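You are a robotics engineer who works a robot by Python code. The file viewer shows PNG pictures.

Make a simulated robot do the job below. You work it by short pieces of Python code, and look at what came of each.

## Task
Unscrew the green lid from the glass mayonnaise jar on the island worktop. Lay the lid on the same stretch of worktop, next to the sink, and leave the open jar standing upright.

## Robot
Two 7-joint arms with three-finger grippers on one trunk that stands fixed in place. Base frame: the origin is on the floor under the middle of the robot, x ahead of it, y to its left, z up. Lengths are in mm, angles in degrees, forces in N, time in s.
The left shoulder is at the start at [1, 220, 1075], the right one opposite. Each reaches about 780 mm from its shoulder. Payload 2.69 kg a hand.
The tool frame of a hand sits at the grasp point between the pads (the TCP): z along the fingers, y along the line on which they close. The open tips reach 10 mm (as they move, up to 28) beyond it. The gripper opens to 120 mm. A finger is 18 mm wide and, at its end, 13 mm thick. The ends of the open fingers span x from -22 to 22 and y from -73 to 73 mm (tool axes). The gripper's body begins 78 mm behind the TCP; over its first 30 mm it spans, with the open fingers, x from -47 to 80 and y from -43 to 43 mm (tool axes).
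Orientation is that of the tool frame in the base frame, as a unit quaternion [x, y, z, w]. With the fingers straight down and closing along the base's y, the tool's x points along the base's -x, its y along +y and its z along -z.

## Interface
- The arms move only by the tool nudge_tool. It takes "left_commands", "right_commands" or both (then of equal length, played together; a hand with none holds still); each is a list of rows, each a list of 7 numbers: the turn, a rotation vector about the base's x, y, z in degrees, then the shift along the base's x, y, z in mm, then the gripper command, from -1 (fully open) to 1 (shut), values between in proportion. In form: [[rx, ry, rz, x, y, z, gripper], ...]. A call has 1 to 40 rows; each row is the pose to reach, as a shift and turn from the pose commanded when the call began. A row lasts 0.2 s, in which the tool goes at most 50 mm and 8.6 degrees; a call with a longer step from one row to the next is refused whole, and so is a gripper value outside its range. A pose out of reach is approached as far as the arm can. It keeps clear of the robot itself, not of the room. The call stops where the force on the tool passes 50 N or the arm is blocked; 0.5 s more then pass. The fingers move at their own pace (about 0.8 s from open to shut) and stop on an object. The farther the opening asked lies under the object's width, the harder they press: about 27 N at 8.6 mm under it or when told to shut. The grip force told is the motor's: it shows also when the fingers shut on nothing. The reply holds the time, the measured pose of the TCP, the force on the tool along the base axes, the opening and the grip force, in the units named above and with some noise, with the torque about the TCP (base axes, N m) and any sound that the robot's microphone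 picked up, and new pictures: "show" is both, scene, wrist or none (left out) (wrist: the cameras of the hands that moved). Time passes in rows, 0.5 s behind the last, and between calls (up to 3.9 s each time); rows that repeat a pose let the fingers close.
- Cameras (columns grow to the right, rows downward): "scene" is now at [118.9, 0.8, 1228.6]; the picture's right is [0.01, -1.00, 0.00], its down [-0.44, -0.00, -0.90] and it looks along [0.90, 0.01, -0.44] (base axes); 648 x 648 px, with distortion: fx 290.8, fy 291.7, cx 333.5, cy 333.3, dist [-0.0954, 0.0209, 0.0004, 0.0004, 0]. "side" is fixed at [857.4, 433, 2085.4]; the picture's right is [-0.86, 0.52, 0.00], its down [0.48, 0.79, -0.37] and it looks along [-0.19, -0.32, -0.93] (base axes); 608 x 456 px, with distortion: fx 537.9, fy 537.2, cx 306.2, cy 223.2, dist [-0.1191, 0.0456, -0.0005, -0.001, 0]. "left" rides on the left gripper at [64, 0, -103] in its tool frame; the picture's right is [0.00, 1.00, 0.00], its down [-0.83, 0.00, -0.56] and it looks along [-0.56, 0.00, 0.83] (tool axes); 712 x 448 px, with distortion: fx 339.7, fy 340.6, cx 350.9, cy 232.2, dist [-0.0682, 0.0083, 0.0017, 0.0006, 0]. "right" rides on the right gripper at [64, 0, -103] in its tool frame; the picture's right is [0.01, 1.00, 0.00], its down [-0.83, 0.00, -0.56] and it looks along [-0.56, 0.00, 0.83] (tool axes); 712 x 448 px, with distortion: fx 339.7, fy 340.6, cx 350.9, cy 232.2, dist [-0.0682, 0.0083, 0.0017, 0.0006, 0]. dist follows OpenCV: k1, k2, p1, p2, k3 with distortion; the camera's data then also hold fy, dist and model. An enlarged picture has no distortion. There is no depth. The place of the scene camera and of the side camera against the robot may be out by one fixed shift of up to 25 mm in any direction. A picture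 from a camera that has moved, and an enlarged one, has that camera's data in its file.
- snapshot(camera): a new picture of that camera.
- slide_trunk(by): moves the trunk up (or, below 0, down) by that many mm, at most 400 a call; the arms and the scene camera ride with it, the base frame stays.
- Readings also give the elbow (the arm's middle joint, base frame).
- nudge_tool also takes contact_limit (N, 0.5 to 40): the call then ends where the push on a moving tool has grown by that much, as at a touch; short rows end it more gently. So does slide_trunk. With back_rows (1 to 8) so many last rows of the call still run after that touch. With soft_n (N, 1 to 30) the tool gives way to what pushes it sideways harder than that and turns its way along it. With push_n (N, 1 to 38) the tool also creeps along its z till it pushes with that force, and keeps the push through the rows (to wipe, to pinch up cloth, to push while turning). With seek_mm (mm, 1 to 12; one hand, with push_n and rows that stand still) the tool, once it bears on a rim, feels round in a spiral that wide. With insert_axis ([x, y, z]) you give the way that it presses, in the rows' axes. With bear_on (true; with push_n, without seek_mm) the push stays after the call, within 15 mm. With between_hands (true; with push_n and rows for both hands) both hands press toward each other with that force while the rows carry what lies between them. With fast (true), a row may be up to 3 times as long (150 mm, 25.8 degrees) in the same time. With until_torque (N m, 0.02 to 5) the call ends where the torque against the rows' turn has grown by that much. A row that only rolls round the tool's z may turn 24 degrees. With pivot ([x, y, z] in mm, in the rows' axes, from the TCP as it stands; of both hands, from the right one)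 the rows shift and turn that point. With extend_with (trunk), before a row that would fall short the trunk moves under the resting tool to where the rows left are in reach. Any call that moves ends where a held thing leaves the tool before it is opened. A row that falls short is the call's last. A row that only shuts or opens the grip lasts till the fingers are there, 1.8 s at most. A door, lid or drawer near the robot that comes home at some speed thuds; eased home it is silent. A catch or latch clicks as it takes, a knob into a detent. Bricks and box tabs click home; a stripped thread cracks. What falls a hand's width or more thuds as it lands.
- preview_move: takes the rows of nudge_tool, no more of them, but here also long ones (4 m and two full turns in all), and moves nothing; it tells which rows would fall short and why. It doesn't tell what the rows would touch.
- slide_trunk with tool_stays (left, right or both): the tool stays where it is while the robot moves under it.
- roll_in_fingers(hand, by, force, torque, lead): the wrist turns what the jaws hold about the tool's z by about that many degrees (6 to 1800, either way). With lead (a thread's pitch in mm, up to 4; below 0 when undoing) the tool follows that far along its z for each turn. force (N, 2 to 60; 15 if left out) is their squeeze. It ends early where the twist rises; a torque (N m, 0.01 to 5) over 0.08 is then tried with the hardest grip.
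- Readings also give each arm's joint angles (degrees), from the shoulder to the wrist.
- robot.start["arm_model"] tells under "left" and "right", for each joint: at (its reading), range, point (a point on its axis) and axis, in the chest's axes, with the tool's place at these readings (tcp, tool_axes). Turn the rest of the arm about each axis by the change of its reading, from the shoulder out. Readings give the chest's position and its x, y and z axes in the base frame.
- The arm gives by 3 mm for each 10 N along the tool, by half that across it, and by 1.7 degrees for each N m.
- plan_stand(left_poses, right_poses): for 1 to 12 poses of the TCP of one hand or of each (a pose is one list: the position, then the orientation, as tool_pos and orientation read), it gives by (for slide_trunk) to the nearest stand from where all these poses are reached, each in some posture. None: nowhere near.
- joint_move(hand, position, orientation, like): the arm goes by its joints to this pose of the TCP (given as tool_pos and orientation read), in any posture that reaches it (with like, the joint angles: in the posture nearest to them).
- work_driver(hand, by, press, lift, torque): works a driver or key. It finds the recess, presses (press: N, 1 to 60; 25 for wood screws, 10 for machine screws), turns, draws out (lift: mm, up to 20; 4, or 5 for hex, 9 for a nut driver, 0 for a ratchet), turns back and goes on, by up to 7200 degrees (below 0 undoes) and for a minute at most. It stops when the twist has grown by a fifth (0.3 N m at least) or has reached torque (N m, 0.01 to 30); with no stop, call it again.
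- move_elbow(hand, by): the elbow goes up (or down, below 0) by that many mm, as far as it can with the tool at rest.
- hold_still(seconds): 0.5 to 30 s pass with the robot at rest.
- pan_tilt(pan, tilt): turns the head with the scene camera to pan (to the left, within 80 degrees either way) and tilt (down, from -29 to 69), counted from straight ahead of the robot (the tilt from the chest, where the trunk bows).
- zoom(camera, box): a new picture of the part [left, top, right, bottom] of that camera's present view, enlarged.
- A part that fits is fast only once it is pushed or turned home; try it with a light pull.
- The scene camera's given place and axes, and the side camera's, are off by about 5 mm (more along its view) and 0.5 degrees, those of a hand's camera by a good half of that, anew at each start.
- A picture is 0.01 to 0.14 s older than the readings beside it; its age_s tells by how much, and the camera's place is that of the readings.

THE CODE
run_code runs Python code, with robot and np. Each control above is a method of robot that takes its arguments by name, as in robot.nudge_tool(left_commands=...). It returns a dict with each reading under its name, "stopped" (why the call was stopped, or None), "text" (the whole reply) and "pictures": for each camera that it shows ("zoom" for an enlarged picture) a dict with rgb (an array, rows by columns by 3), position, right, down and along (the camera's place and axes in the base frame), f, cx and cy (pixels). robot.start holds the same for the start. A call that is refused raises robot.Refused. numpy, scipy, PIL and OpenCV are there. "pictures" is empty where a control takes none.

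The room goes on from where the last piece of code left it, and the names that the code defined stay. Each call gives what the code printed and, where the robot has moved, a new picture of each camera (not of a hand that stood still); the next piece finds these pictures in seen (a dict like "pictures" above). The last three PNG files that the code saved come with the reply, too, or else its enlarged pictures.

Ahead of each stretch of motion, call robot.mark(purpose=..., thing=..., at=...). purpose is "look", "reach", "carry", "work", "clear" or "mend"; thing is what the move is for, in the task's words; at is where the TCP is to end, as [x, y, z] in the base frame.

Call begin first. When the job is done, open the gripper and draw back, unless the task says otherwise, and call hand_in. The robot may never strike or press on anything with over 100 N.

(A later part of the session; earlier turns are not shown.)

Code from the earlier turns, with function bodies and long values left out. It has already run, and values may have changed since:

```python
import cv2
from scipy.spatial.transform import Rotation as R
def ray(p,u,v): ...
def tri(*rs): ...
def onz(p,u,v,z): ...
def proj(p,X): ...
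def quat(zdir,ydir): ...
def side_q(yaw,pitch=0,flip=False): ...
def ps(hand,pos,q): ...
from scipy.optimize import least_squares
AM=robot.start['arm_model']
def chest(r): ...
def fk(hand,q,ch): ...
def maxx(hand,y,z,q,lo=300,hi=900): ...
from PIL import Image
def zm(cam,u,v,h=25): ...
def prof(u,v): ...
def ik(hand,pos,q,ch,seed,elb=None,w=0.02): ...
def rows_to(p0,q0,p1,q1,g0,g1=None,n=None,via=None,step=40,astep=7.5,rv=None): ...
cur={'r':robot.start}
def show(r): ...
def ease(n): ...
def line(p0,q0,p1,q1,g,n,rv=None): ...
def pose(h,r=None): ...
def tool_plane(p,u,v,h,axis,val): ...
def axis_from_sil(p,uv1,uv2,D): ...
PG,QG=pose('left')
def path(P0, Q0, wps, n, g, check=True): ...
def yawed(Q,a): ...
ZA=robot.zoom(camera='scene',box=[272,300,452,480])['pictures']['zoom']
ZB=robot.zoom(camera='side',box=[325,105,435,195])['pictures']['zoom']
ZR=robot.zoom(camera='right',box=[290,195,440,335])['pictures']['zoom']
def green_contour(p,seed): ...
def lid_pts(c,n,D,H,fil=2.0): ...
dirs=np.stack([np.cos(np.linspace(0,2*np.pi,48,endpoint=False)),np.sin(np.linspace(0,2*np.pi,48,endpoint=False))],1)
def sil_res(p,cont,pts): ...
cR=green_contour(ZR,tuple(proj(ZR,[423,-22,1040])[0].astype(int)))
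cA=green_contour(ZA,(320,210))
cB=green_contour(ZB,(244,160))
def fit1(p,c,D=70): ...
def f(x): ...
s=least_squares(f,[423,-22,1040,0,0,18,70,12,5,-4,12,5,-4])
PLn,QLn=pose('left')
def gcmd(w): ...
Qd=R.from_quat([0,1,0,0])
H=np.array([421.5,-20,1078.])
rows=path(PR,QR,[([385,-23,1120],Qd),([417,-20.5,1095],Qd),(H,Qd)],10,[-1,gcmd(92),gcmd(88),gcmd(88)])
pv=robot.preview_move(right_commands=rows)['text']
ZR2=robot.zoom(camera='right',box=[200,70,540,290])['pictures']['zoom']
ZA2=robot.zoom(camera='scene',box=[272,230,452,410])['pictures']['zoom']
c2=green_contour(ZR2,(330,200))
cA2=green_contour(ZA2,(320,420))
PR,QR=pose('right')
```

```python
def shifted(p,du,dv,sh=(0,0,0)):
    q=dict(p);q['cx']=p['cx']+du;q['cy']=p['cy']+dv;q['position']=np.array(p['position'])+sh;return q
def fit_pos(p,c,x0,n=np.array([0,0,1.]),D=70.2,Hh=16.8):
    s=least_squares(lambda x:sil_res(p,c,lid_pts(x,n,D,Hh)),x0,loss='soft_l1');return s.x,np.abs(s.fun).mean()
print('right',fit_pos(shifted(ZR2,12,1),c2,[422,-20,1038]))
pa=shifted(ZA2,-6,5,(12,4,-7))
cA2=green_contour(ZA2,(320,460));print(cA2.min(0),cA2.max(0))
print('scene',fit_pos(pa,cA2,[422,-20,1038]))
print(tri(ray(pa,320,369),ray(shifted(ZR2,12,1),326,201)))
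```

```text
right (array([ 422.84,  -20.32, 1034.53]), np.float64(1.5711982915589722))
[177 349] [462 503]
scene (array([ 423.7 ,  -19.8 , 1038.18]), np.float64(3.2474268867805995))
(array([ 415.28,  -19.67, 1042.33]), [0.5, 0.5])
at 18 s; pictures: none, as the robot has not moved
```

```python
def fit_pts(views,x0,n=np.array([0,0,1.]),D=70.2,Hh=16.8):
    def f(x):
        out=[]
        for p,uv in views:
            hull=cv2.convexHull(proj(p,lid_pts(x[:3],n,x[3],Hh)).astype(np.float32))
            out+=[cv2.pointPolygonTest(hull,(float(u),float(v)),True) for u,v in uv]
        return np.array(out+[(x[3]-D)*2])
    s=least_squares(f,list(x0)+[D],diff_step=1e-4,x_scale=1,loss='soft_l1');return s.x,np.abs(s.fun).mean()
uvA=[(320,318),(178,375),(463,380),(176,435),(460,447),(320,504),(240,327),(400,330)]
uvR=[(179,210),(473,208),(326,337),(326,43),(220,294),(432,294)]
print(fit_pts([(pa,uvA)],[422,-20,1038]),fit_pts([(shifted(ZR2,12,1),uvR)],[422,-20,1038]),fit_pts([(pa,uvA),(shifted(ZR2,12,1),uvR)],[422,-20,1038]))
```

```text
(array([ 422.86,  -20.02, 1038.68,   70.35]), np.float64(0.9962404431429385)) (array([ 422.29,  -20.2 , 1035.13,   70.18]), np.float64(0.3748121682089804)) (array([ 420.15,  -20.03, 1040.03,   68.42]), np.float64(1.645411972771798))
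at 18 s; pictures: none, as the robot has not moved
```

```python
rows=[[0,0,0,0,0,float(-34.5*t),float(gcmd(88-6*t))] for t in ease(5)]
robot.mark(purpose='reach',thing='green lid',at=[421.5,-20,1045])
show(robot.nudge_tool(right_commands=rows,contact_limit=6))
ZA3=robot.zoom(camera='scene',box=[272,260,452,440])['pictures']['zoom']
```

```text
time_s: 20.3
left_tool_pos: [423.8, -25.6, 964.4]
left_orientation: [0.649, -0.372, 0.574, 0.333]
left_wrist_force: [-0.6, 0.2, -8.1]
left_moment: [-0.05, -0.06, 0.0]
left_grip_width: 82.3
left_gripper_force: 26.9
left_joint angles: [123.7, 49.0, 74.3, 132.9, -6.2, 23.0, 100.4]
left_elbow: [251.2, 419.9, 1039.0]
right_tool_pos: [421.3, -19.7, 1044.9]
right_orientation: [-0.001, 1.0, -0.001, 0.003]
right_wrist_force: [0.1, -0.6, 0.0]
right_moment: [-0.01, 0.0, 0.0]
right_grip_width: 82.4
right_gripper_force: 0.0
right_joint angles: [154.2, 7.5, 77.9, 66.5, -50.2, -101.2, 58.4]
right_elbow: [263.3, -227.2, 1194.1]
right joints allow a turn about the tool's z of: [130.0, -230.0]
trunk travel left (down, up): [-373.0, 65.0]
chest position: [25.6, 0.2, 1012.6]
chest axes: [[0.9239, 0.0, -0.3826], [0.0, 1.0, 0.0001], [0.3826, -0.0001, 0.9239]]
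head pan, tilt: [0.4, 26.0]
at 20 s; pictures: scene, right, side, 270_zoom.png
```

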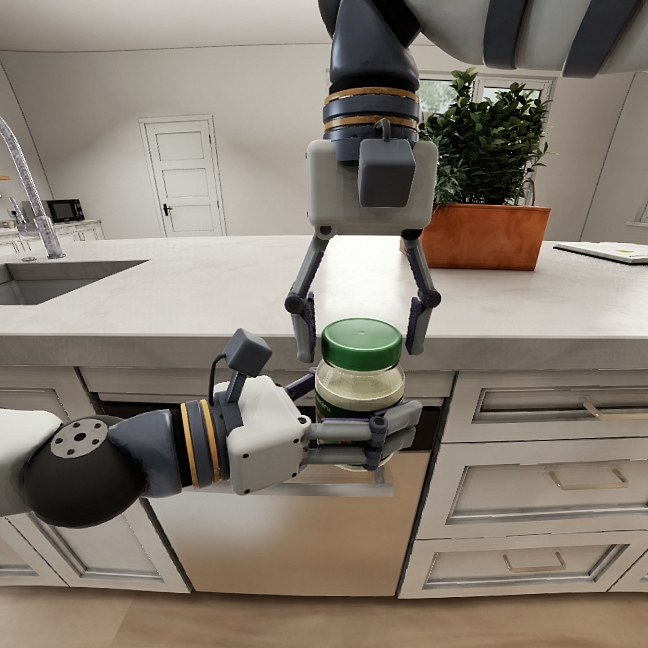

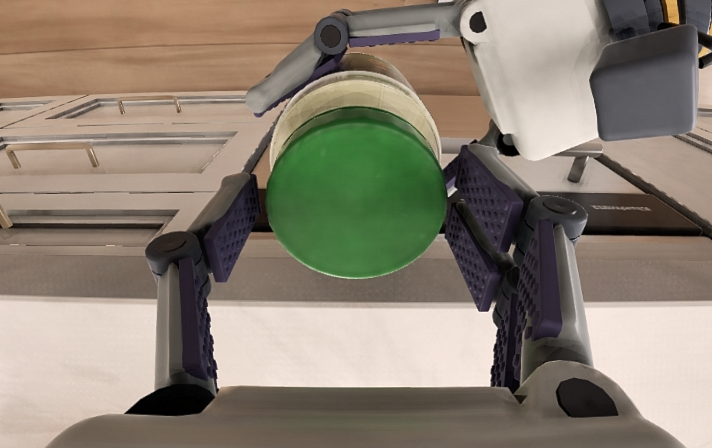

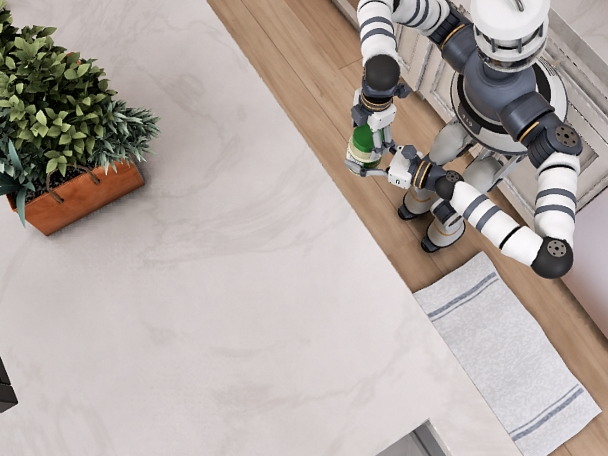

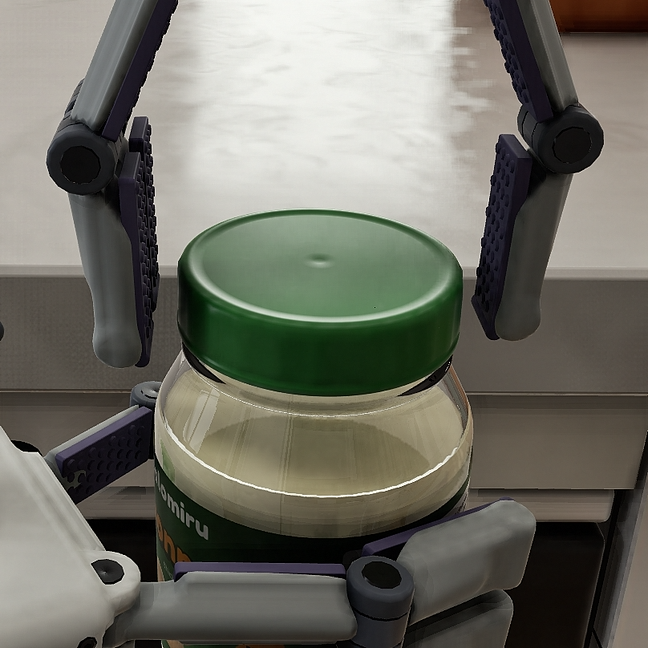

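```python
ZR3=robot.zoom(camera='right',box=[200,80,540,300])['pictures']['zoom']
PR,QR=pose('right')
im=ZR3['rgb'].copy();pp=shifted(ZR3,12,1)
for z,col in ((1038,(255,0,0)),(1035,(0,0,255))):
    hull=cv2.convexHull(proj(pp,lid_pts(np.array([421.4,-19.8,z]),np.array([0,0,1.]),70.2,16.8)).astype(np.int32))
    cv2.polylines(im,[hull],True,col,1)
Image.fromarray(im).resize((1424,898)).save('a.png')
```

```text
at 20 s; pictures: a.png
```

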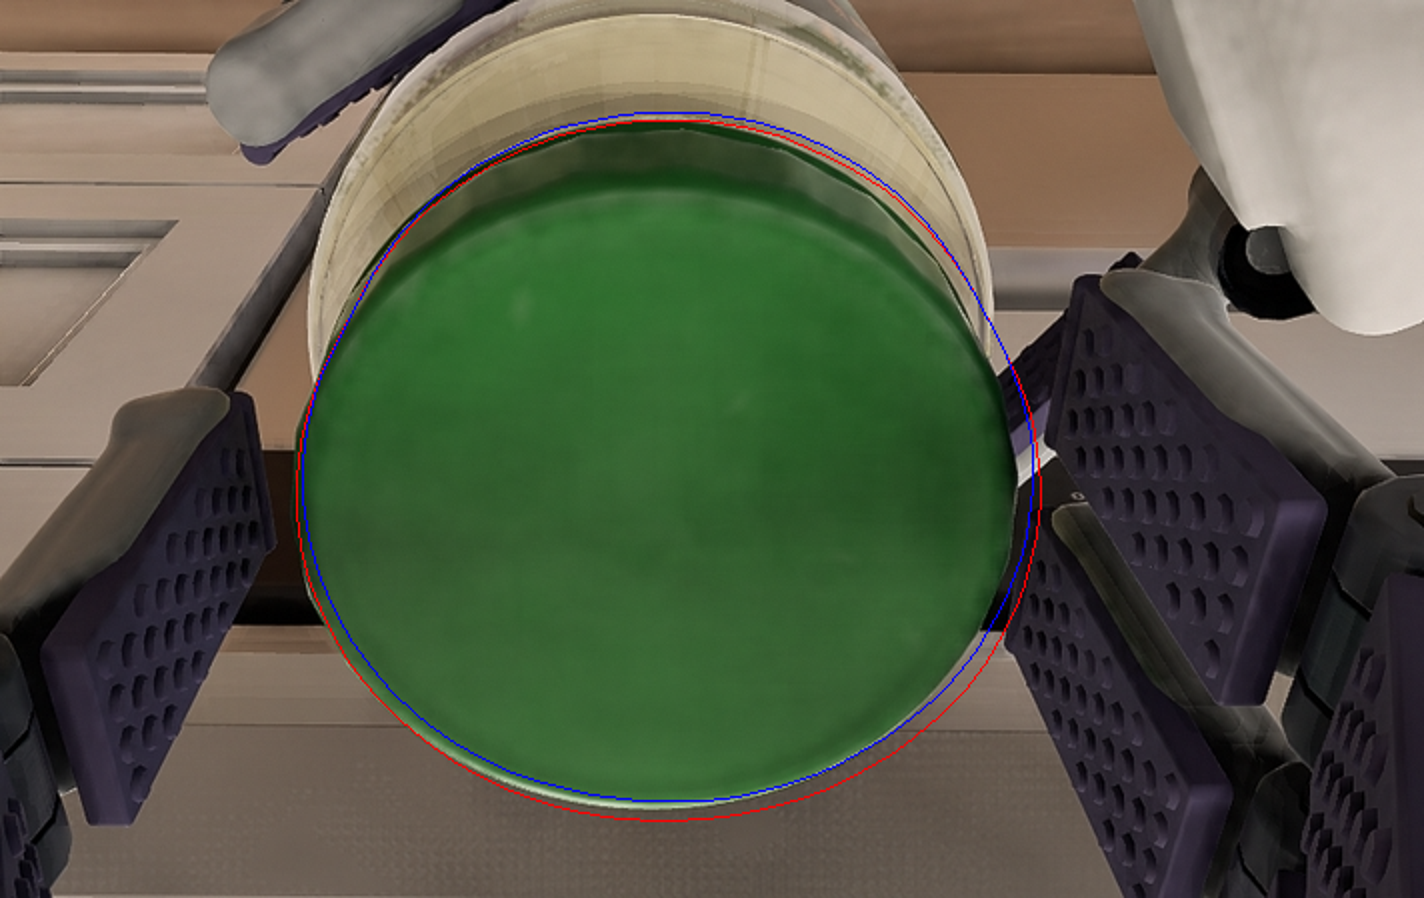

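```python
robot.mark(purpose='work',thing='green lid',at=[421.3,-19.8,1046])
show(robot.roll_in_fingers(hand='right',by=-180,force=35,torque=2.5,lead=-3.5))
s=robot.snapshot(camera='left')
Image.fromarray(s['pictures']['left']['rgb']).save('a.png')
```

```text
time_s: 30.4
left_tool_pos: [424.2, -25.5, 964.9]
left_orientation: [0.65, -0.372, 0.574, 0.332]
left_wrist_force: [-0.2, 0.1, -8.7]
left_mean force: [0.22, 0.01, -7.95]
left_moment: [-0.02, -0.03, 0.02]
left_grip_width: 82.3
left_gripper_force: 26.5
left_joint angles: [123.5, 49.0, 74.3, 132.8, -6.3, 22.9, 100.5]
left_elbow: [251.2, 419.9, 1039.0]
right_tool_pos: [418.4, -22.2, 1047.3]
right_orientation: [1.0, -0.001, -0.006, 0.002]
right_wrist_force: [0.1, 1.1, 0.3]
right_mean force: [-0.3, -0.07, -0.06]
right_moment: [0.0, 0.01, 0.0]
right_grip_width: 86.0
right_gripper_force: 0.1
right_joint angles: [145.9, 7.6, 92.2, 65.3, -60.8, -109.4, -116.7]
right_elbow: [286.3, -227.0, 1168.3]
trunk travel left (down, up): [-374.0, 64.0]
chest position: [24.6, 0.9, 1013.1]
chest axes: [[0.9246, 0.0, -0.3809], [0.0, 1.0, 0.0], [0.3809, 0.0, 0.9246]]
head pan, tilt: [0.4, 26.0]
fingers rolled: -180.0
strokes: 2
at 30 s; pictures: scene, right, side, a.png
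```

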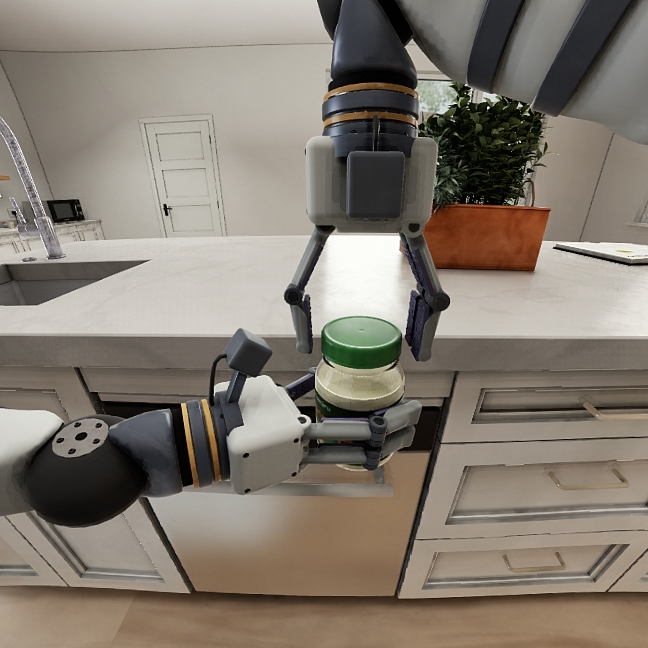

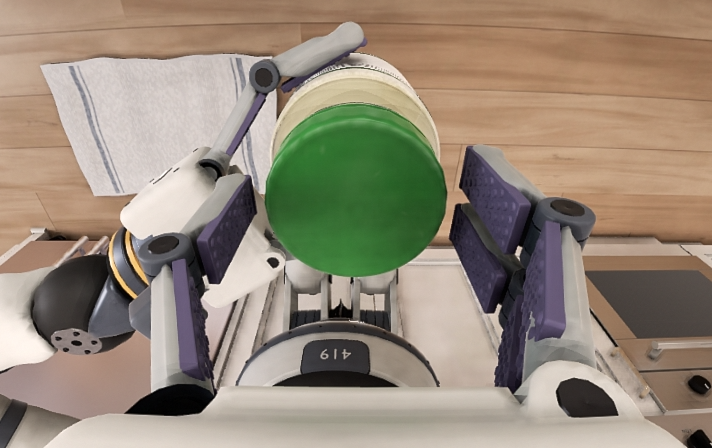

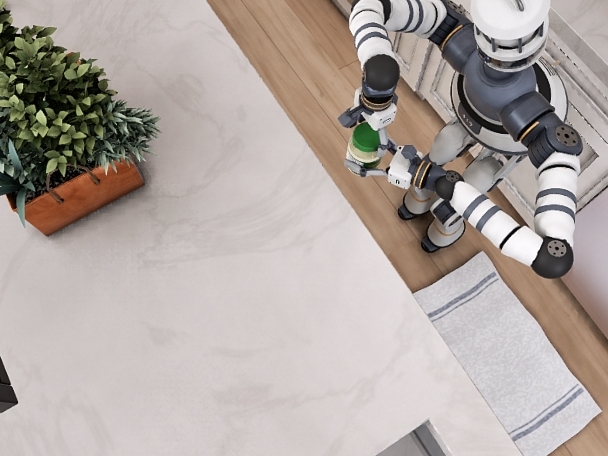

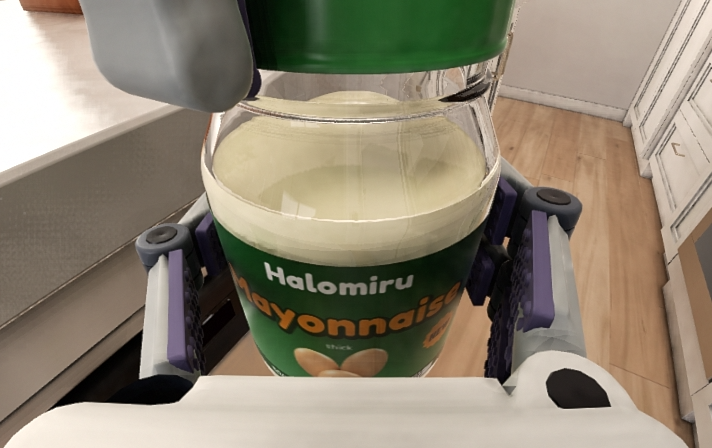

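```python
robot.mark(purpose='work',thing='green lid',at=[420,-21,1055])
show(robot.roll_in_fingers(hand='right',by=-900,force=20,torque=1.5,lead=-3.5))
s=robot.snapshot(camera='left')
Image.fromarray(s['pictures']['left']['rgb']).save('a.png')
ZA4=robot.zoom(camera='scene',box=[272,260,452,440])['pictures']['zoom'];Image.fromarray(ZA4['rgb']).save('b.png')
```

```text
time_s: 46.3
left_tool_pos: [424.2, -25.5, 964.9]
left_orientation: [0.65, -0.372, 0.574, 0.332]
left_wrist_force: [-0.2, 0.2, -8.2]
left_moment: [-0.05, -0.02, 0.01]
left_grip_width: 82.3
left_gripper_force: 26.5
left_joint angles: [123.5, 48.9, 74.3, 132.8, -6.3, 22.9, 100.4]
left_elbow: [251.2, 419.9, 1039.0]
right_tool_pos: [422.1, -18.8, 1056.3]
right_orientation: [0.966, 0.259, -0.002, 0.002]
right_wrist_force: [0.2, -0.1, -0.8]
right_moment: [-0.03, 0.02, 0.03]
right_grip_width: 70.4
right_gripper_force: 26.7
right_joint angles: [151.5, 6.2, 83.4, 62.3, -54.0, -106.2, -151.1]
right_elbow: [272.6, -223.2, 1187.8]
trunk travel left (down, up): [-373.0, 64.0]
chest position: [24.6, 0.9, 1013.1]
chest axes: [[0.9246, 0.0, -0.3809], [0.0, 1.0, 0.0], [0.3809, 0.0, 0.9246]]
head pan, tilt: [0.4, 26.0]
fingers rolled: -210.0
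strokes: 2
stopped: it has come off its thread and is still held
at 46 s; pictures: scene, right, side, a.png, b.png
```

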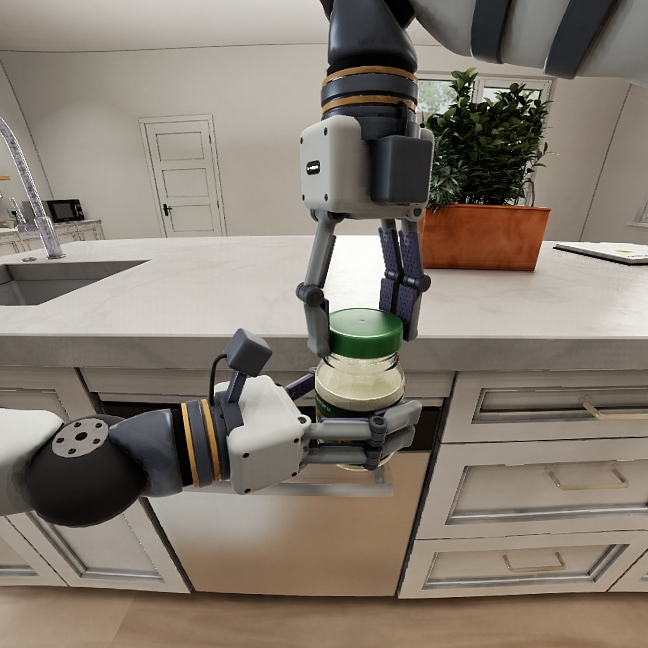

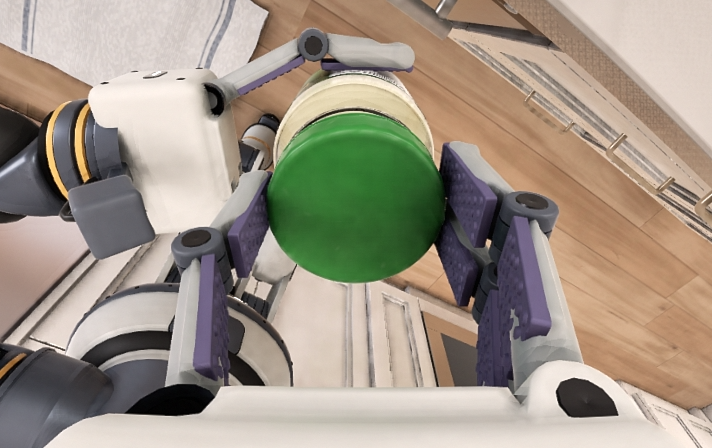

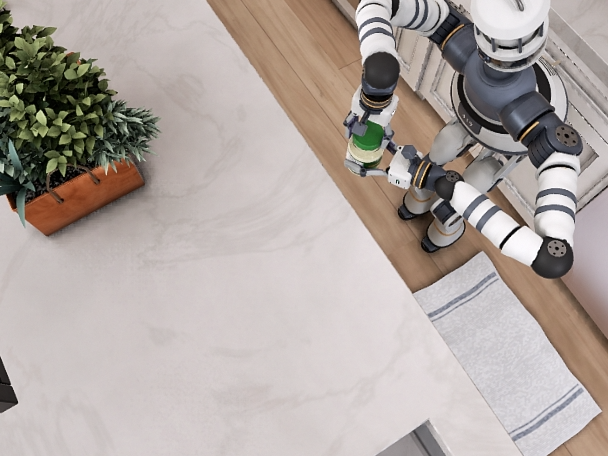

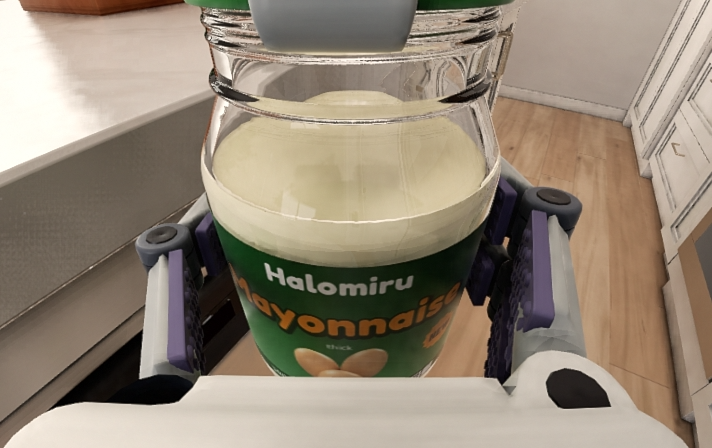

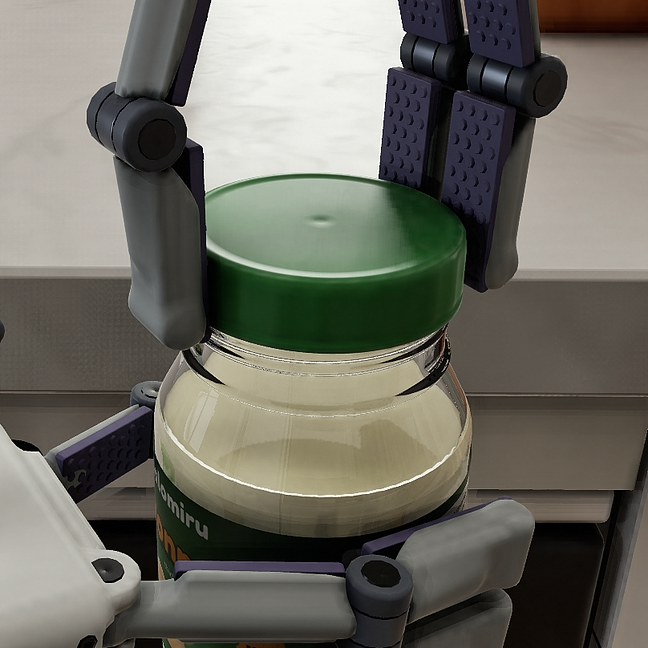

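```python
r=cur['r'];ch=chest(r)
PHI=29.
def RQ(z,y): return R.from_quat(quat(z,y))
def left_for_lid(face,m,yax,hc=8.0,tip=24.4):
    # face: centre of lid's outer face, m: its outward normal; yax: left closing axis
    m=np.array(m,float);m/=np.linalg.norm(m);y=np.array(yax,float);y-=m*(y@m);y/=np.linalg.norm(y)
    e=np.cross(y,m)  # tool x side
    z=m*np.cos(np.radians(PHI))+e*np.sin(np.radians(PHI))
    tipc=np.array(face,float)-m*hc+e*2.3
    return tipc-z*tip,RQ(z,y)
az=np.radians(21)
PLay,QLay=left_for_lid([615,445,989],[0,0,-1],[np.sin(az),-np.cos(az),0]);print(PLay,QLay.as_matrix())
for e in (1150,1200): print('lay',*ik('left',PLay,QLay.as_quat(),ch,[140,20,60,40,60,60,60],elb=e))
PR,QR=pose('right')
for up in (0,10,15):
  for yaw in (90,80):
    a=np.radians(yaw);u=np.radians(up)
    zr=np.array([np.cos(a)*np.cos(u),np.sin(a)*np.cos(u),np.sin(u)])
    QH=RQ(zr,[0,0,-1]);PH=np.array([430,-100,1085.])
    q=np.array(r['right_joint angles'])
    for row in line(PR,QR.as_quat(),PH,QH.as_quat(),1,10):
        s=ik('right',PR+row[3:6],(R.from_rotvec(np.radians(row[:3]))*QR).as_quat(),ch,q);q=s[0]
    print(up,yaw,'R',*s)
    pl,ql=left_for_lid(PH+zr*6.5,-zr,-QH.as_matrix()[:,0])
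    print('     L',pl,ql.as_matrix()[:,0],*ik('left',pl,ql.as_quat(),ch,r['left_joint angles'],elb=1000))
```

```text
[ 606.1   441.58 1018.34] [[ 0.82  0.36  0.45]
 [ 0.31 -0.93  0.17]
 [ 0.48  0.   -0.87]]
lay [152.6  36.3  44.8  45.5 114.6  72.6  21.1] 0.0 0.0 [ 244.  377. 1149.]
lay [160.1  20.3  -2.7  46.5 164.   59.8   6.1] 0.6 0.2 [ 248.  323. 1188.]
0 90 R [ 111.7   60.5  106.4   98.8  -10.   -53.1 -160.3] 0.0 0.0 [ 210. -459. 1011.]
     L [ 430.    -64.16 1075.47] [0.   0.48 0.87] [104.4  37.3  93.1 117.4 -86.1  26.9 172. ] 16.0 14.1 [290. 375. 972.]
0 80 R [ 112.5   66.4  105.7  109.2  -13.8  -39.  -155.9] 0.0 0.0 [ 185. -475. 1013.]
     L [ 436.22  -64.7  1075.47] [0.08 0.48 0.87] [111.8  29.7  83.7  89.2  44.1 -52.7  54.1] 0.0 0.0 [ 310.  341. 1000.]
10 90 R [ 102.    60.4  111.8  100.7   -0.8  -50.  -170.8] 0.0 0.0 [ 209. -460.  986.]
     L [ 430.    -63.05 1081.84] [-0.    0.33  0.95] [110.7  37.7  93.1 102.7  35.1 -29.6  58.7] 0.0 0.0 [ 291.  377. 1000.]
10 80 R [  99.3   65.9  114.3  111.    -2.1  -35.5 -170.9] 0.0 0.0 [ 184. -475.  985.]
     L [ 436.42  -63.61 1081.84] [0.06 0.32 0.95] [110.8  32.3  93.2  89.9  23.6 -44.8  73.4] 0.0 0.0 [ 304.  353. 1000.]
15 90 R [  91.9   58.4  121.7  101.4   -1.5  -49.1 -172. ] 0.0 0.0 [ 211. -455.  959.]
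     L [ 430.    -62.91 1085.07] [0.   0.24 0.97] [110.1  38.3  98.  102.8  17.7 -26.1  76.8] 0.0 0.0 [ 289.  379. 1000.]
15 80 R [  86.    62.9  127.5  111.6   -4.   -34.8 -172. ] 0.0 0.0 [ 187. -468.  953.]
     L [ 436.44  -63.48 1085.07] [0.04 0.24 0.97] [110.3  32.7  98.1  89.6  11.2 -43.1  85.2] 0.0 0.0 [ 303.  355. 1000.]
at 46 s; pictures: none, as the robot has not moved
```

```python
def rod(a,t):
    K=np.array([[0,-a[2],a[1]],[a[2],0,-a[0]],[-a[1],a[0],0]]);return np.eye(3)+np.sin(t)*K+(1-np.cos(t))*K@K
MD={h:dict(P=np.array(AM[h]['point']),A=np.array(AM[h]['axis'])/np.linalg.norm(AM[h]['axis'],axis=1)[:,None],at=np.array(AM[h]['at']),tcp=np.array(AM[h]['tcp']),T=np.array(AM[h]['tool_axes']).T,rg=np.array(AM[h]['range'])) for h in AM}
def fkj(h,q,ch):
    m=MD[h];Rm=ch[1].copy();t=ch[0].copy();Ps=[];As=[]
    for i in range(7):
        Ps.append(Rm@m['P'][i]+t);As.append(Rm@m['A'][i])
        Ri=rod(m['A'][i],np.radians(q[i]-m['at'][i]));t=Rm@(m['P'][i]-Ri@m['P'][i])+t;Rm=Rm@Ri
    p=Rm@m['tcp']+t;As=np.array(As);Ps=np.array(Ps)
    return p,Rm@m['T'],np.vstack([np.cross(As,p-Ps).T,As.T*200]),Ps
def track(h,q,ch,poses):
    q=np.array(q,float);tr=0;mg=999;err=0;mx=0;rg=MD[h]['rg'];Qs=[]
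    for P,Q in poses:
        q0=q.copy();Mt=Q.as_matrix()
        for _ in range(4):
            p,T,Jm,Ps=fkj(h,q,ch);E=Mt@T.T
            e=np.concatenate([P-p,100*np.array([E[2,1]-E[1,2],E[0,2]-E[2,0],E[1,0]-E[0,1]])])
            q=np.clip(q+np.degrees(Jm.T@np.linalg.solve(Jm@Jm.T+np.eye(6)*25,e)),rg[:,0],rg[:,1])
        err=max(err,np.linalg.norm(e));tr+=np.linalg.norm(q-q0);mx=max(mx,np.abs(q-q0).max());Qs.append(q.copy())
    Qs=np.array(Qs);mg=np.minimum(Qs-rg[:,0],rg[:,1]-Qs)[2:].min()
    return q,tr,mg,err,mx,Ps
def seg(P0,Q0,P1,Q1,n=14):
    rv=(Q1*Q0.inv()).as_rotvec();return [(P0+(P1-P0)*t,R.from_rotvec(rv*t)*Q0) for t in np.arange(1,n+1)/n]
qL0=[148.6,36.7,53.9,102.4,19.5,46.9,106.7];PL0=np.array([690,160,1060.])
res=[]
for yaw in (80,95,110):
  for up in (0,20,40,55):
    a=np.radians(yaw);u=np.radians(up)
    zr=np.array([np.cos(a)*np.cos(u),np.sin(a)*np.cos(u),np.sin(u)])
    for roll in range(0,360,30):
        QH=RQ(zr,[0,0,-1])*R.from_euler('z',roll,degrees=True);PH=np.array([430,-100,1070.])
        a1=track('right',r['right_joint angles'],ch,seg(PR,QR,PH,QH))
        if a1[3]>5 or a1[2]<8: continue
        for sg in (1,-1):
            pl,ql=left_for_lid(PH+zr*6.5,-zr,sg*QH.as_matrix()[:,0])
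            b=track('left',qL0,ch,seg(PL0,QG,pl,ql))
            if b[3]>5 or b[2]<5: continue
            c=track('left',b[0],ch,seg(pl,ql,PLay+[0,0,15],QLay))
            if c[3]>5 or c[2]<5: continue
            res.append((a1[1]+b[1]+c[1],yaw,up,roll,sg,min(a1[2],b[2],c[2]),max(a1[4],b[4],c[4]),a1[0].round(),b[0].round(),c[0].round()))
res.sort(key=lambda x:x[0])
for x in res[:16]: print(round(x[0]),*x[1:5],round(x[5]),round(x[6]),*x[7:])
```

```text
460 95 0 0 1 9 20 [ 109.   58.  107.   94.   -9.  -60. -163.] [144.  32.  83.  95. 146.  42. 147.] [145.  38.  70.  41.  96.  82.  21.]
at 46 s; pictures: none, as the robot has not moved
```

```python
F180=R.from_euler('z',180,degrees=True)
res=[]
for yaw in (75,90,105):
  for up in (-15,0,20,40):
    a=np.radians(yaw);u=np.radians(up)
    zr=np.array([np.cos(a)*np.cos(u),np.sin(a)*np.cos(u),np.sin(u)])
    for roll in range(0,360,30):
        QH=RQ(zr,[0,0,-1])*R.from_euler('z',roll,degrees=True);PH=np.array([430,-100,1070.])
        Qm=(QR*R.from_euler('z',((roll+30+60)%360-60)/2,degrees=True))
        zm_=zr+[0,0,-1];zm_/=np.linalg.norm(zm_);axv=np.cross([0,0,-1],zm_);Qm=R.from_rotvec(axv/np.linalg.norm(axv)*np.arccos(-zm_[2]))*Qm
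        Pm=(PR+PH)/2
        a1=track('right',r['right_joint angles'],ch,seg(PR,QR,Pm,Qm,8)+seg(Pm,Qm,PH,QH,8))
        if a1[3]>8 or a1[2]<8: continue
        for sg in (1,-1):
          for fl in (0,1):
            pl,ql=left_for_lid(PH+zr*6.5,-zr,sg*QH.as_matrix()[:,0]);qy=QLay
            if fl: ql=ql*F180;qy=QLay*F180
            b=track('left',qL0,ch,seg(PL0,QG,pl,ql))
            if b[3]>8 or b[2]<5: continue
            c=track('left',b[0],ch,seg(pl,ql,PLay+[-10,0,10],qy))
            if c[3]>8 or c[2]<1: continue
            res.append((a1[1]+b[1]+c[1],yaw,up,roll,sg,fl,min(a1[2],b[2],c[2]),max(a1[4],b[4],c[4]),a1[0].round(),b[0].round(),c[0].round()))
res.sort(key=lambda x:x[0])
for x in res[:25]: print(round(x[0]),*x[1:6],round(x[6]),round(x[7]),*x[8:])
```

```text
333 105 -15 0 1 1 2 14 [ 120.   48.  102.   80.  -18.  -79. -157.] [156.  37.  62. 114.  21.  -9.  99.] [160.  33.  27.  48. -51. -68.  18.]
359 90 -15 0 1 1 12 12 [ 122.   58.  100.   96.  -23.  -60. -148.] [149.  33.  63.  98.  16. -34.  96.] [158.  35.  35.  48. -58. -70.  20.]
376 75 -15 330 1 1 12 10 [ 123.   66.  102.  111.  -37.  -43. -160.] [128.  37.  89.  97. -17. -34.  89.] [149.  41.  63.  48. -81. -80.  24.]
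380 105 40 60 -1 0 2 13 [  91.   47.  107.   89.   28.  -71. -136.] [162.  30.  75. 122.  66.  35. 122.] [153.  39.  53.  49. 107.  76.  23.]
394 105 40 90 -1 0 7 12 [  96.   48.   99.   89.   33.  -73. -110.] [163.  22.  81. 112.  89.  51. 133.] [148.  42.  65.  49.  98.  81.  24.]
404 90 40 90 -1 0 6 11 [  89.   55.  106.  102.   37.  -57. -123.] [162.  27.  76. 109. 106.  37. 104.] [150.  41.  60.  49. 102.  79.  24.]
408 75 -15 0 1 1 6 13 [ 127.   66.   96.  111.  -34.  -42. -132.] [141.  25.  67.  77.  13. -59.  94.] [158.  35.  36.  48. -59. -71.  21.]
408 90 -15 120 -1 1 13 15 [143.  58.  72.  96.  -6. -57. -41.] [151.  38.  61. 126. -36.  22.  93.] [152.  40.  55.  48. -75. -77.  24.]
417 90 -15 150 -1 1 12 12 [148.  57.  65.  96.  -1. -57. -16.] [144.  40.  73. 114. -12.  -8.  95.] [155.  38.  47.  48. -68. -74.  23.]
423 75 20 120 -1 1 1 13 [102.  68. 100. 117.  33. -32. -91.] [163.  27.  63.  99. -18. -31.  73.] [158.  35.  36.  48. -59. -71.  21.]
423 75 0 0 1 1 6 13 [ 110.   69.  106.  115.  -17.  -31. -154.] [157.  13.  48.  70.  21. -68.  95.] [161.  31.  22.  48. -45. -66.  17.]
425 75 0 120 -1 1 18 10 [132.  70.  80. 115.   1. -30. -50.] [135.  40.  86. 108. -39. -22.  85.] [148.  41.  65.  48. -82. -81.  24.]
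427 75 0 150 -1 1 10 12 [138.  69.  73. 115.   7. -30. -25.] [152.  29.  66.  91.  -3. -41.  84.] [157.  36.  39.  48. -62. -72.  21.]
429 90 40 120 -1 0 8 14 [ 95.  55.  98. 102.  41. -60. -97.] [161.  19.  82.  93. 118.  58. 119.] [148.  42.  66.  49.  97.  81.  24.]
429 105 40 120 -1 0 9 13 [101.  48.  92.  89.  37. -75. -83.] [161.  15.  86.  95. 107.  65. 143.] [146.  42.  71.  49.  93.  83.  25.]
432 105 20 90 -1 0 9 15 [109.  51.  92.  86.  19. -72. -97.] [149.  31.  87. 128.  52.  50. 163.] [148.  41.  65.  49.  98.  81.  24.]
434 90 20 120 -1 0 10 13 [111.  61.  89. 102.  26. -53. -78.] [157.  31.  79. 110. 108.  34. 132.] [147.  42.  67.  49.  96.  81.  24.]
444 90 20 90 -1 0 9 21 [ 105.   61.   97.  102.   21.  -52. -105.] [150.  37.  78. 121.  66.  24. 139.] [151.  40.  56.  49. 104.  78.  24.]
448 105 20 120 -1 0 5 14 [114.  51.  85.  86.  24. -73. -70.] [156.  27.  85. 115.  84.  49. 167.] [145.  42.  72.  49.  92.  83.  25.]
458 75 40 90 -1 1 3 11 [  76.   58.  120.  114.   43.  -41. -140.] [161.  28.  71. 100. -41. -34.  60.] [155.  38.  44.  48. -66. -74.  22.]
458 75 20 120 -1 0 9 15 [102.  68. 100. 117.  33. -32. -91.] [150.  31.  80.  99. 135.  38.  92.] [150.  41.  61.  49. 101.  79.  24.]
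459 75 -15 150 -1 1 13 12 [156.  64.  61. 111. -11. -37.  -2.] [128.  37.  89.  97. -17. -34.  89.] [149.  41.  63.  48. -81. -80.  24.]
461 75 0 120 -1 0 10 15 [132.  70.  80. 115.   1. -30. -50.] [136.  40.  85. 108. 142.  21.  84.] [148.  41.  64.  49.  98.  80.  24.]
464 75 20 90 -1 0 6 12 [  96.   68.  108.  117.   28.  -31. -116.] [144.  38.  80. 110. 130.  20.  65.] [151.  41.  58.  49. 103.  78.  24.]
464 90 -15 180 -1 1 12 12 [154.  55.  56.  96.   5. -57.  10.] [149.  33.  63.  98.  16. -34.  96.] [158.  35.  35.  48. -58. -70.  20.]
at 46 s; pictures: none, as the robot has not moved
```

```python
PR,QR=pose('right');PL,QL=pose('left')
u=np.radians(-15);zr=np.array([0,np.cos(u),np.sin(u)])
QH=RQ(zr,[0,0,-1]);PH=np.array([430,-100,1080.])
def sl(Q0,Q1,t): return R.from_rotvec((Q1*Q0.inv()).as_rotvec()*t)*Q0
rr=path(PR,QR,[(PR+[0,0,28],QR),([425,-65,1102],sl(QR,QH,.12)),([429,-108,1098],sl(QR,QH,.45)),(PH,QH)],18,1)
wps=[([434,-10,1005],yawed(QG,-52)),([472,22,1052],yawed(QG,-46)),([560,66,1070],yawed(QG,-32)),([700,128,1068],yawed(QG,-11)),([795,151,1056],yawed(QG,-1)),([802,153.5,1044],QG)]
lr=path(PL,QL,wps,24,1)
d=6
lr=[[0,0,0,0,0,0,1]]*d+lr;rr=rr+[rr[-1]]*(len(lr)-len(rr))
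# clearance check between lid/right fingers and the jar
a=np.linspace(0,2*np.pi,24);lidp=np.vstack([np.c_[35*np.cos(a),35*np.sin(a),np.full(24,z)] for z in (6,24)]+[[[x,y,z] for x in(-22,22) for y in(-52,52) for z in(-25,25)]])
for i in range(0,20):
    X=PR+rr[i][3:6]+(R.from_rotvec(np.radians(rr[i][:3]))*QR).apply(lidp)
    c=np.array([421.5,-20.5,1036])+lr[i][3:6]
    dr=np.linalg.norm(X[:,:2]-c[:2],axis=1)-43;dz=X[:,2]-c[2]
    print(i,round(np.maximum(dr,dz).min()),end='; ')
pv=robot.preview_move(left_commands=lr,right_commands=rr)['text'];print(pv)
```

```text
max step 35.5 6.7
max step 27.6 3.8
0 2; 1 16; 2 29; 3 37; 4 36; 5 39; 6 38; 7 35; 8 29; 9 23; 10 23; 11 27; 12 45; 13 63; 14 84; 15 106; 16 128; 17 151; 18 175; 19 198; every row is in reach
at 46 s; pictures: scene, side
```

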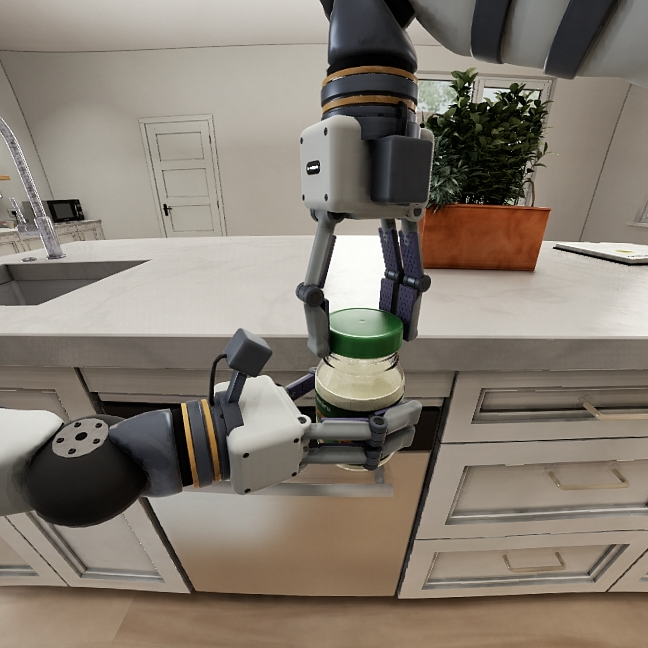

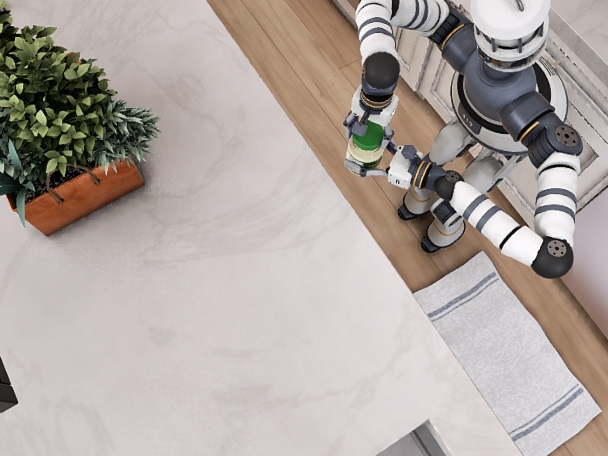

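```python
robot.mark(purpose='carry',thing='open mayonnaise jar (and green lid lifted off)',at=[802,153.5,1044])
show(robot.nudge_tool(left_commands=lr,right_commands=rr))
```

```text
time_s: 53.4
left_tool_pos: [800.9, 152.4, 1045.8]
left_orientation: [0.746, -0.036, 0.664, 0.031]
left_wrist_force: [-0.5, 0.5, -8.0]
left_moment: [-0.03, -0.06, -0.02]
left_grip_width: 82.3
left_gripper_force: 26.6
left_joint angles: [131.3, 10.0, 50.4, 40.1, 40.5, 15.3, 90.8]
left_elbow: [324.7, 249.2, 1082.7]
right_tool_pos: [428.4, -99.4, 1079.4]
right_orientation: [0.793, 0.001, 0.002, -0.61]
right_wrist_force: [0.2, -0.3, -0.2]
right_moment: [0.01, -0.01, 0.02]
right_grip_width: 70.4
right_gripper_force: 27.3
right_joint angles: [125.2, 58.3, 98.0, 96.0, -21.2, -59.5, -148.5]
right_elbow: [215.5, -452.1, 1047.8]
left joints allow a turn about the tool's z of: [290.0, -150.0]
right joints allow a turn about the tool's z of: [350.0, -40.0]
trunk travel left (down, up): [-373.0, 64.0]
chest position: [24.8, 1.0, 1013.2]
chest axes: [[0.9246, -0.0001, -0.3809], [0.0, 1.0, -0.0001], [0.3809, 0.0001, 0.9246]]
head pan, tilt: [0.4, 26.0]
at 53 s; pictures: scene, right, left, side
```

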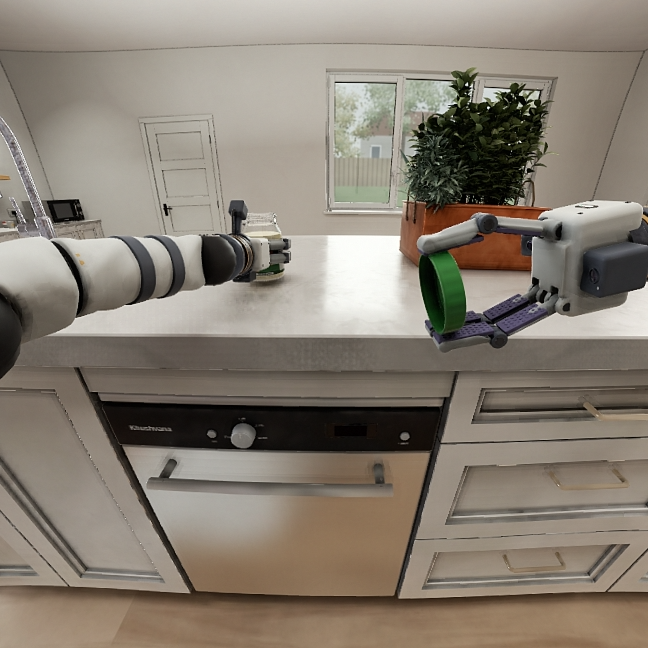

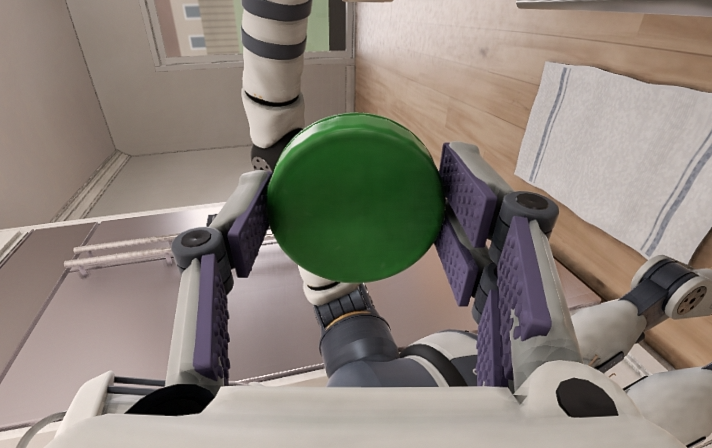

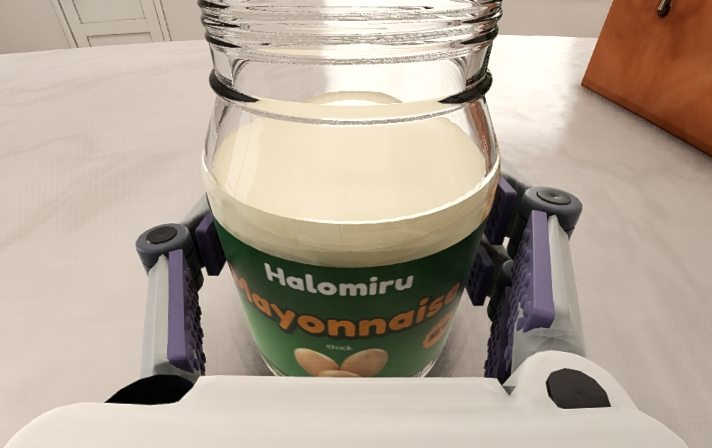

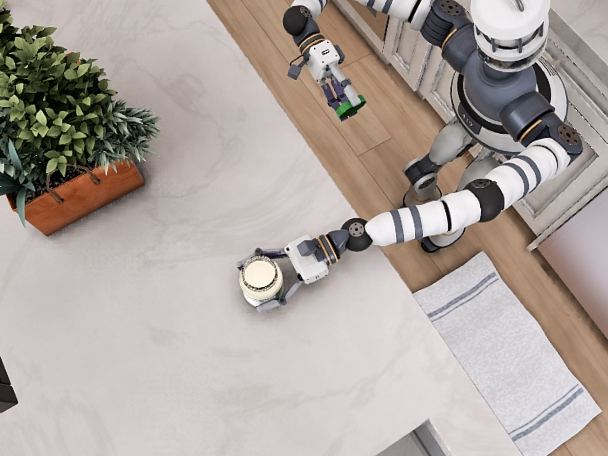

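```python
robot.mark(purpose='carry',thing='open mayonnaise jar',at=[801,152.5,1037])
rows=[[0,0,0,0,0,z,1] for z in (-3,-6,-8,-9.5,-11,-12.5,-14)]
show(robot.nudge_tool(left_commands=rows,contact_limit=5))
```

```text
time_s: 55.2
left_tool_pos: [800.3, 153.3, 1037.0]
left_orientation: [0.746, -0.038, 0.664, 0.033]
left_wrist_force: [-0.2, 0.2, -7.3]
left_moment: [0.02, 0.0, -0.01]
left_grip_width: 82.3
left_gripper_force: 26.8
left_joint angles: [130.5, 10.9, 52.1, 41.3, 37.1, 16.1, 92.5]
left_elbow: [323.1, 253.7, 1079.1]
right_tool_pos: [428.3, -99.4, 1079.2]
right_orientation: [0.793, 0.002, 0.002, -0.61]
right_wrist_force: [-0.6, 0.5, 0.0]
right_moment: [-0.01, -0.02, 0.02]
right_grip_width: 70.4
right_gripper_force: 26.9
right_joint angles: [125.2, 58.3, 98.0, 96.0, -21.2, -59.5, -148.5]
right_elbow: [215.5, -452.1, 1047.8]
left joints allow a turn about the tool's z of: [280.0, -150.0]
trunk travel left (down, up): [-374.0, 64.0]
chest position: [24.8, 1.0, 1013.1]
chest axes: [[0.9246, -0.0001, -0.381], [0.0, 1.0, -0.0001], [0.381, 0.0001, 0.9246]]
head pan, tilt: [0.4, 26.0]
stopped in row 6 (left hand): the force on the tool changed by as much as was asked; the commanded pose now lies on the row's line, as far along as the tool got
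at 55 s; pictures: scene, left, side
```

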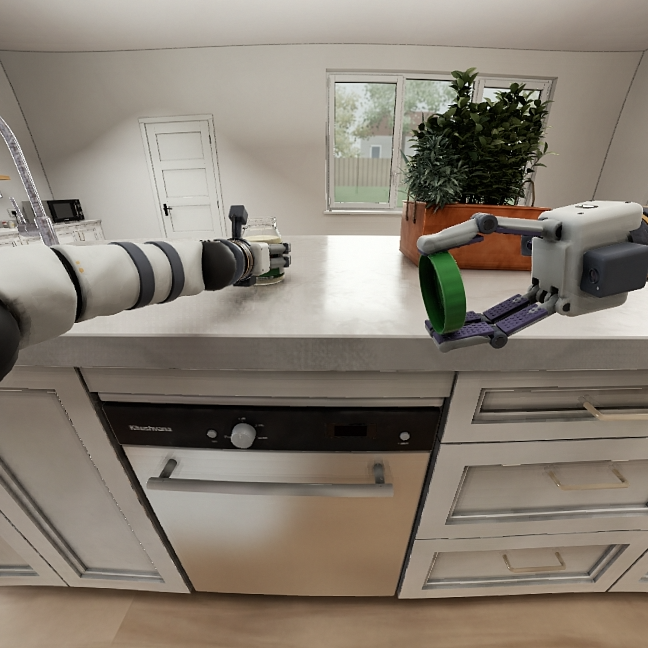

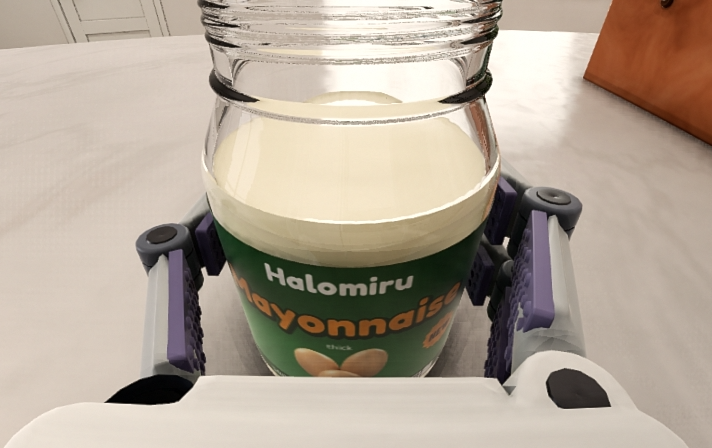

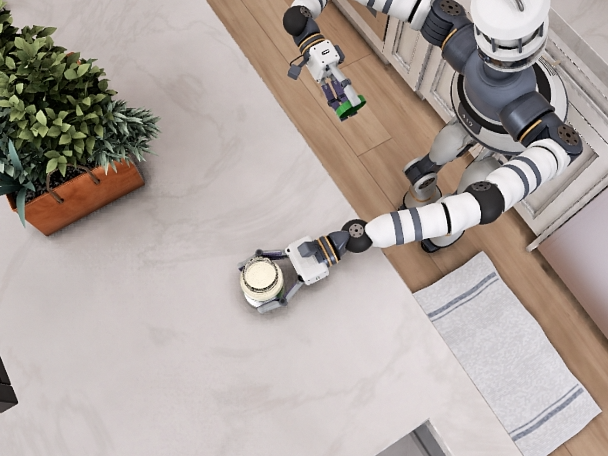

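```python
ZR5=robot.zoom(camera='right',box=[200,80,540,300])['pictures']['zoom']
ZA5=robot.zoom(camera='scene',box=[385,205,545,365])['pictures']['zoom']
PR,QR=pose('right')
pp=shifted(ZR5,12,1)
c5=green_contour(ZR5,(330,240))
def f(x,p=pp,c=c5):
    return sil_res(p,c,lid_pts(PR+QR.apply(x[:3]),QR.apply([x[3],x[4],-1]),70.2,16.8))
s=least_squares(f,[0,0,7,0,0],x_scale=[1,1,1,.02,.02],loss='soft_l1');print(s.x,np.abs(s.fun).mean())
pa5=shifted(ZA5,0,0,(12,5.5,-8))
cA5=green_contour(ZA5,(260,380))
s2=least_squares(lambda x:f(x,pa5,cA5),[0,0,7,0,0],x_scale=[1,1,1,.02,.02],loss='soft_l1');print(s2.x,np.abs(s2.fun).mean())
im=ZA5['rgb'].copy()
for pt in ([9,-35.2,24.4],[-9,-35.2,24.4],[22,35.2,24.4],[-22,35.2,24.4]):
    cv2.circle(im,tuple(proj(pa5,PR+QR.apply(pt))[0].round().astype(int).tolist()),2,(255,0,0),-1)
for x in proj(pa5,lid_pts(PR+QR.apply(s.x[:3]),QR.apply([s.x[3],s.x[4],-1]),70.2,16.8)[240:]): cv2.circle(im,tuple(x.round().astype(int).tolist()),1,(255,255,0),-1)
Image.fromarray(im).resize((1100,1100)).save('a.png');Image.fromarray(ZR5['rgb']).save('b.png')
```

```text
[-2.46 -1.   11.01  0.02  0.  ] 1.2555351730407056
[4.55 3.89 8.5  0.02 0.01] 1.1890579938259218
at 55 s; pictures: a.png, b.png
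```

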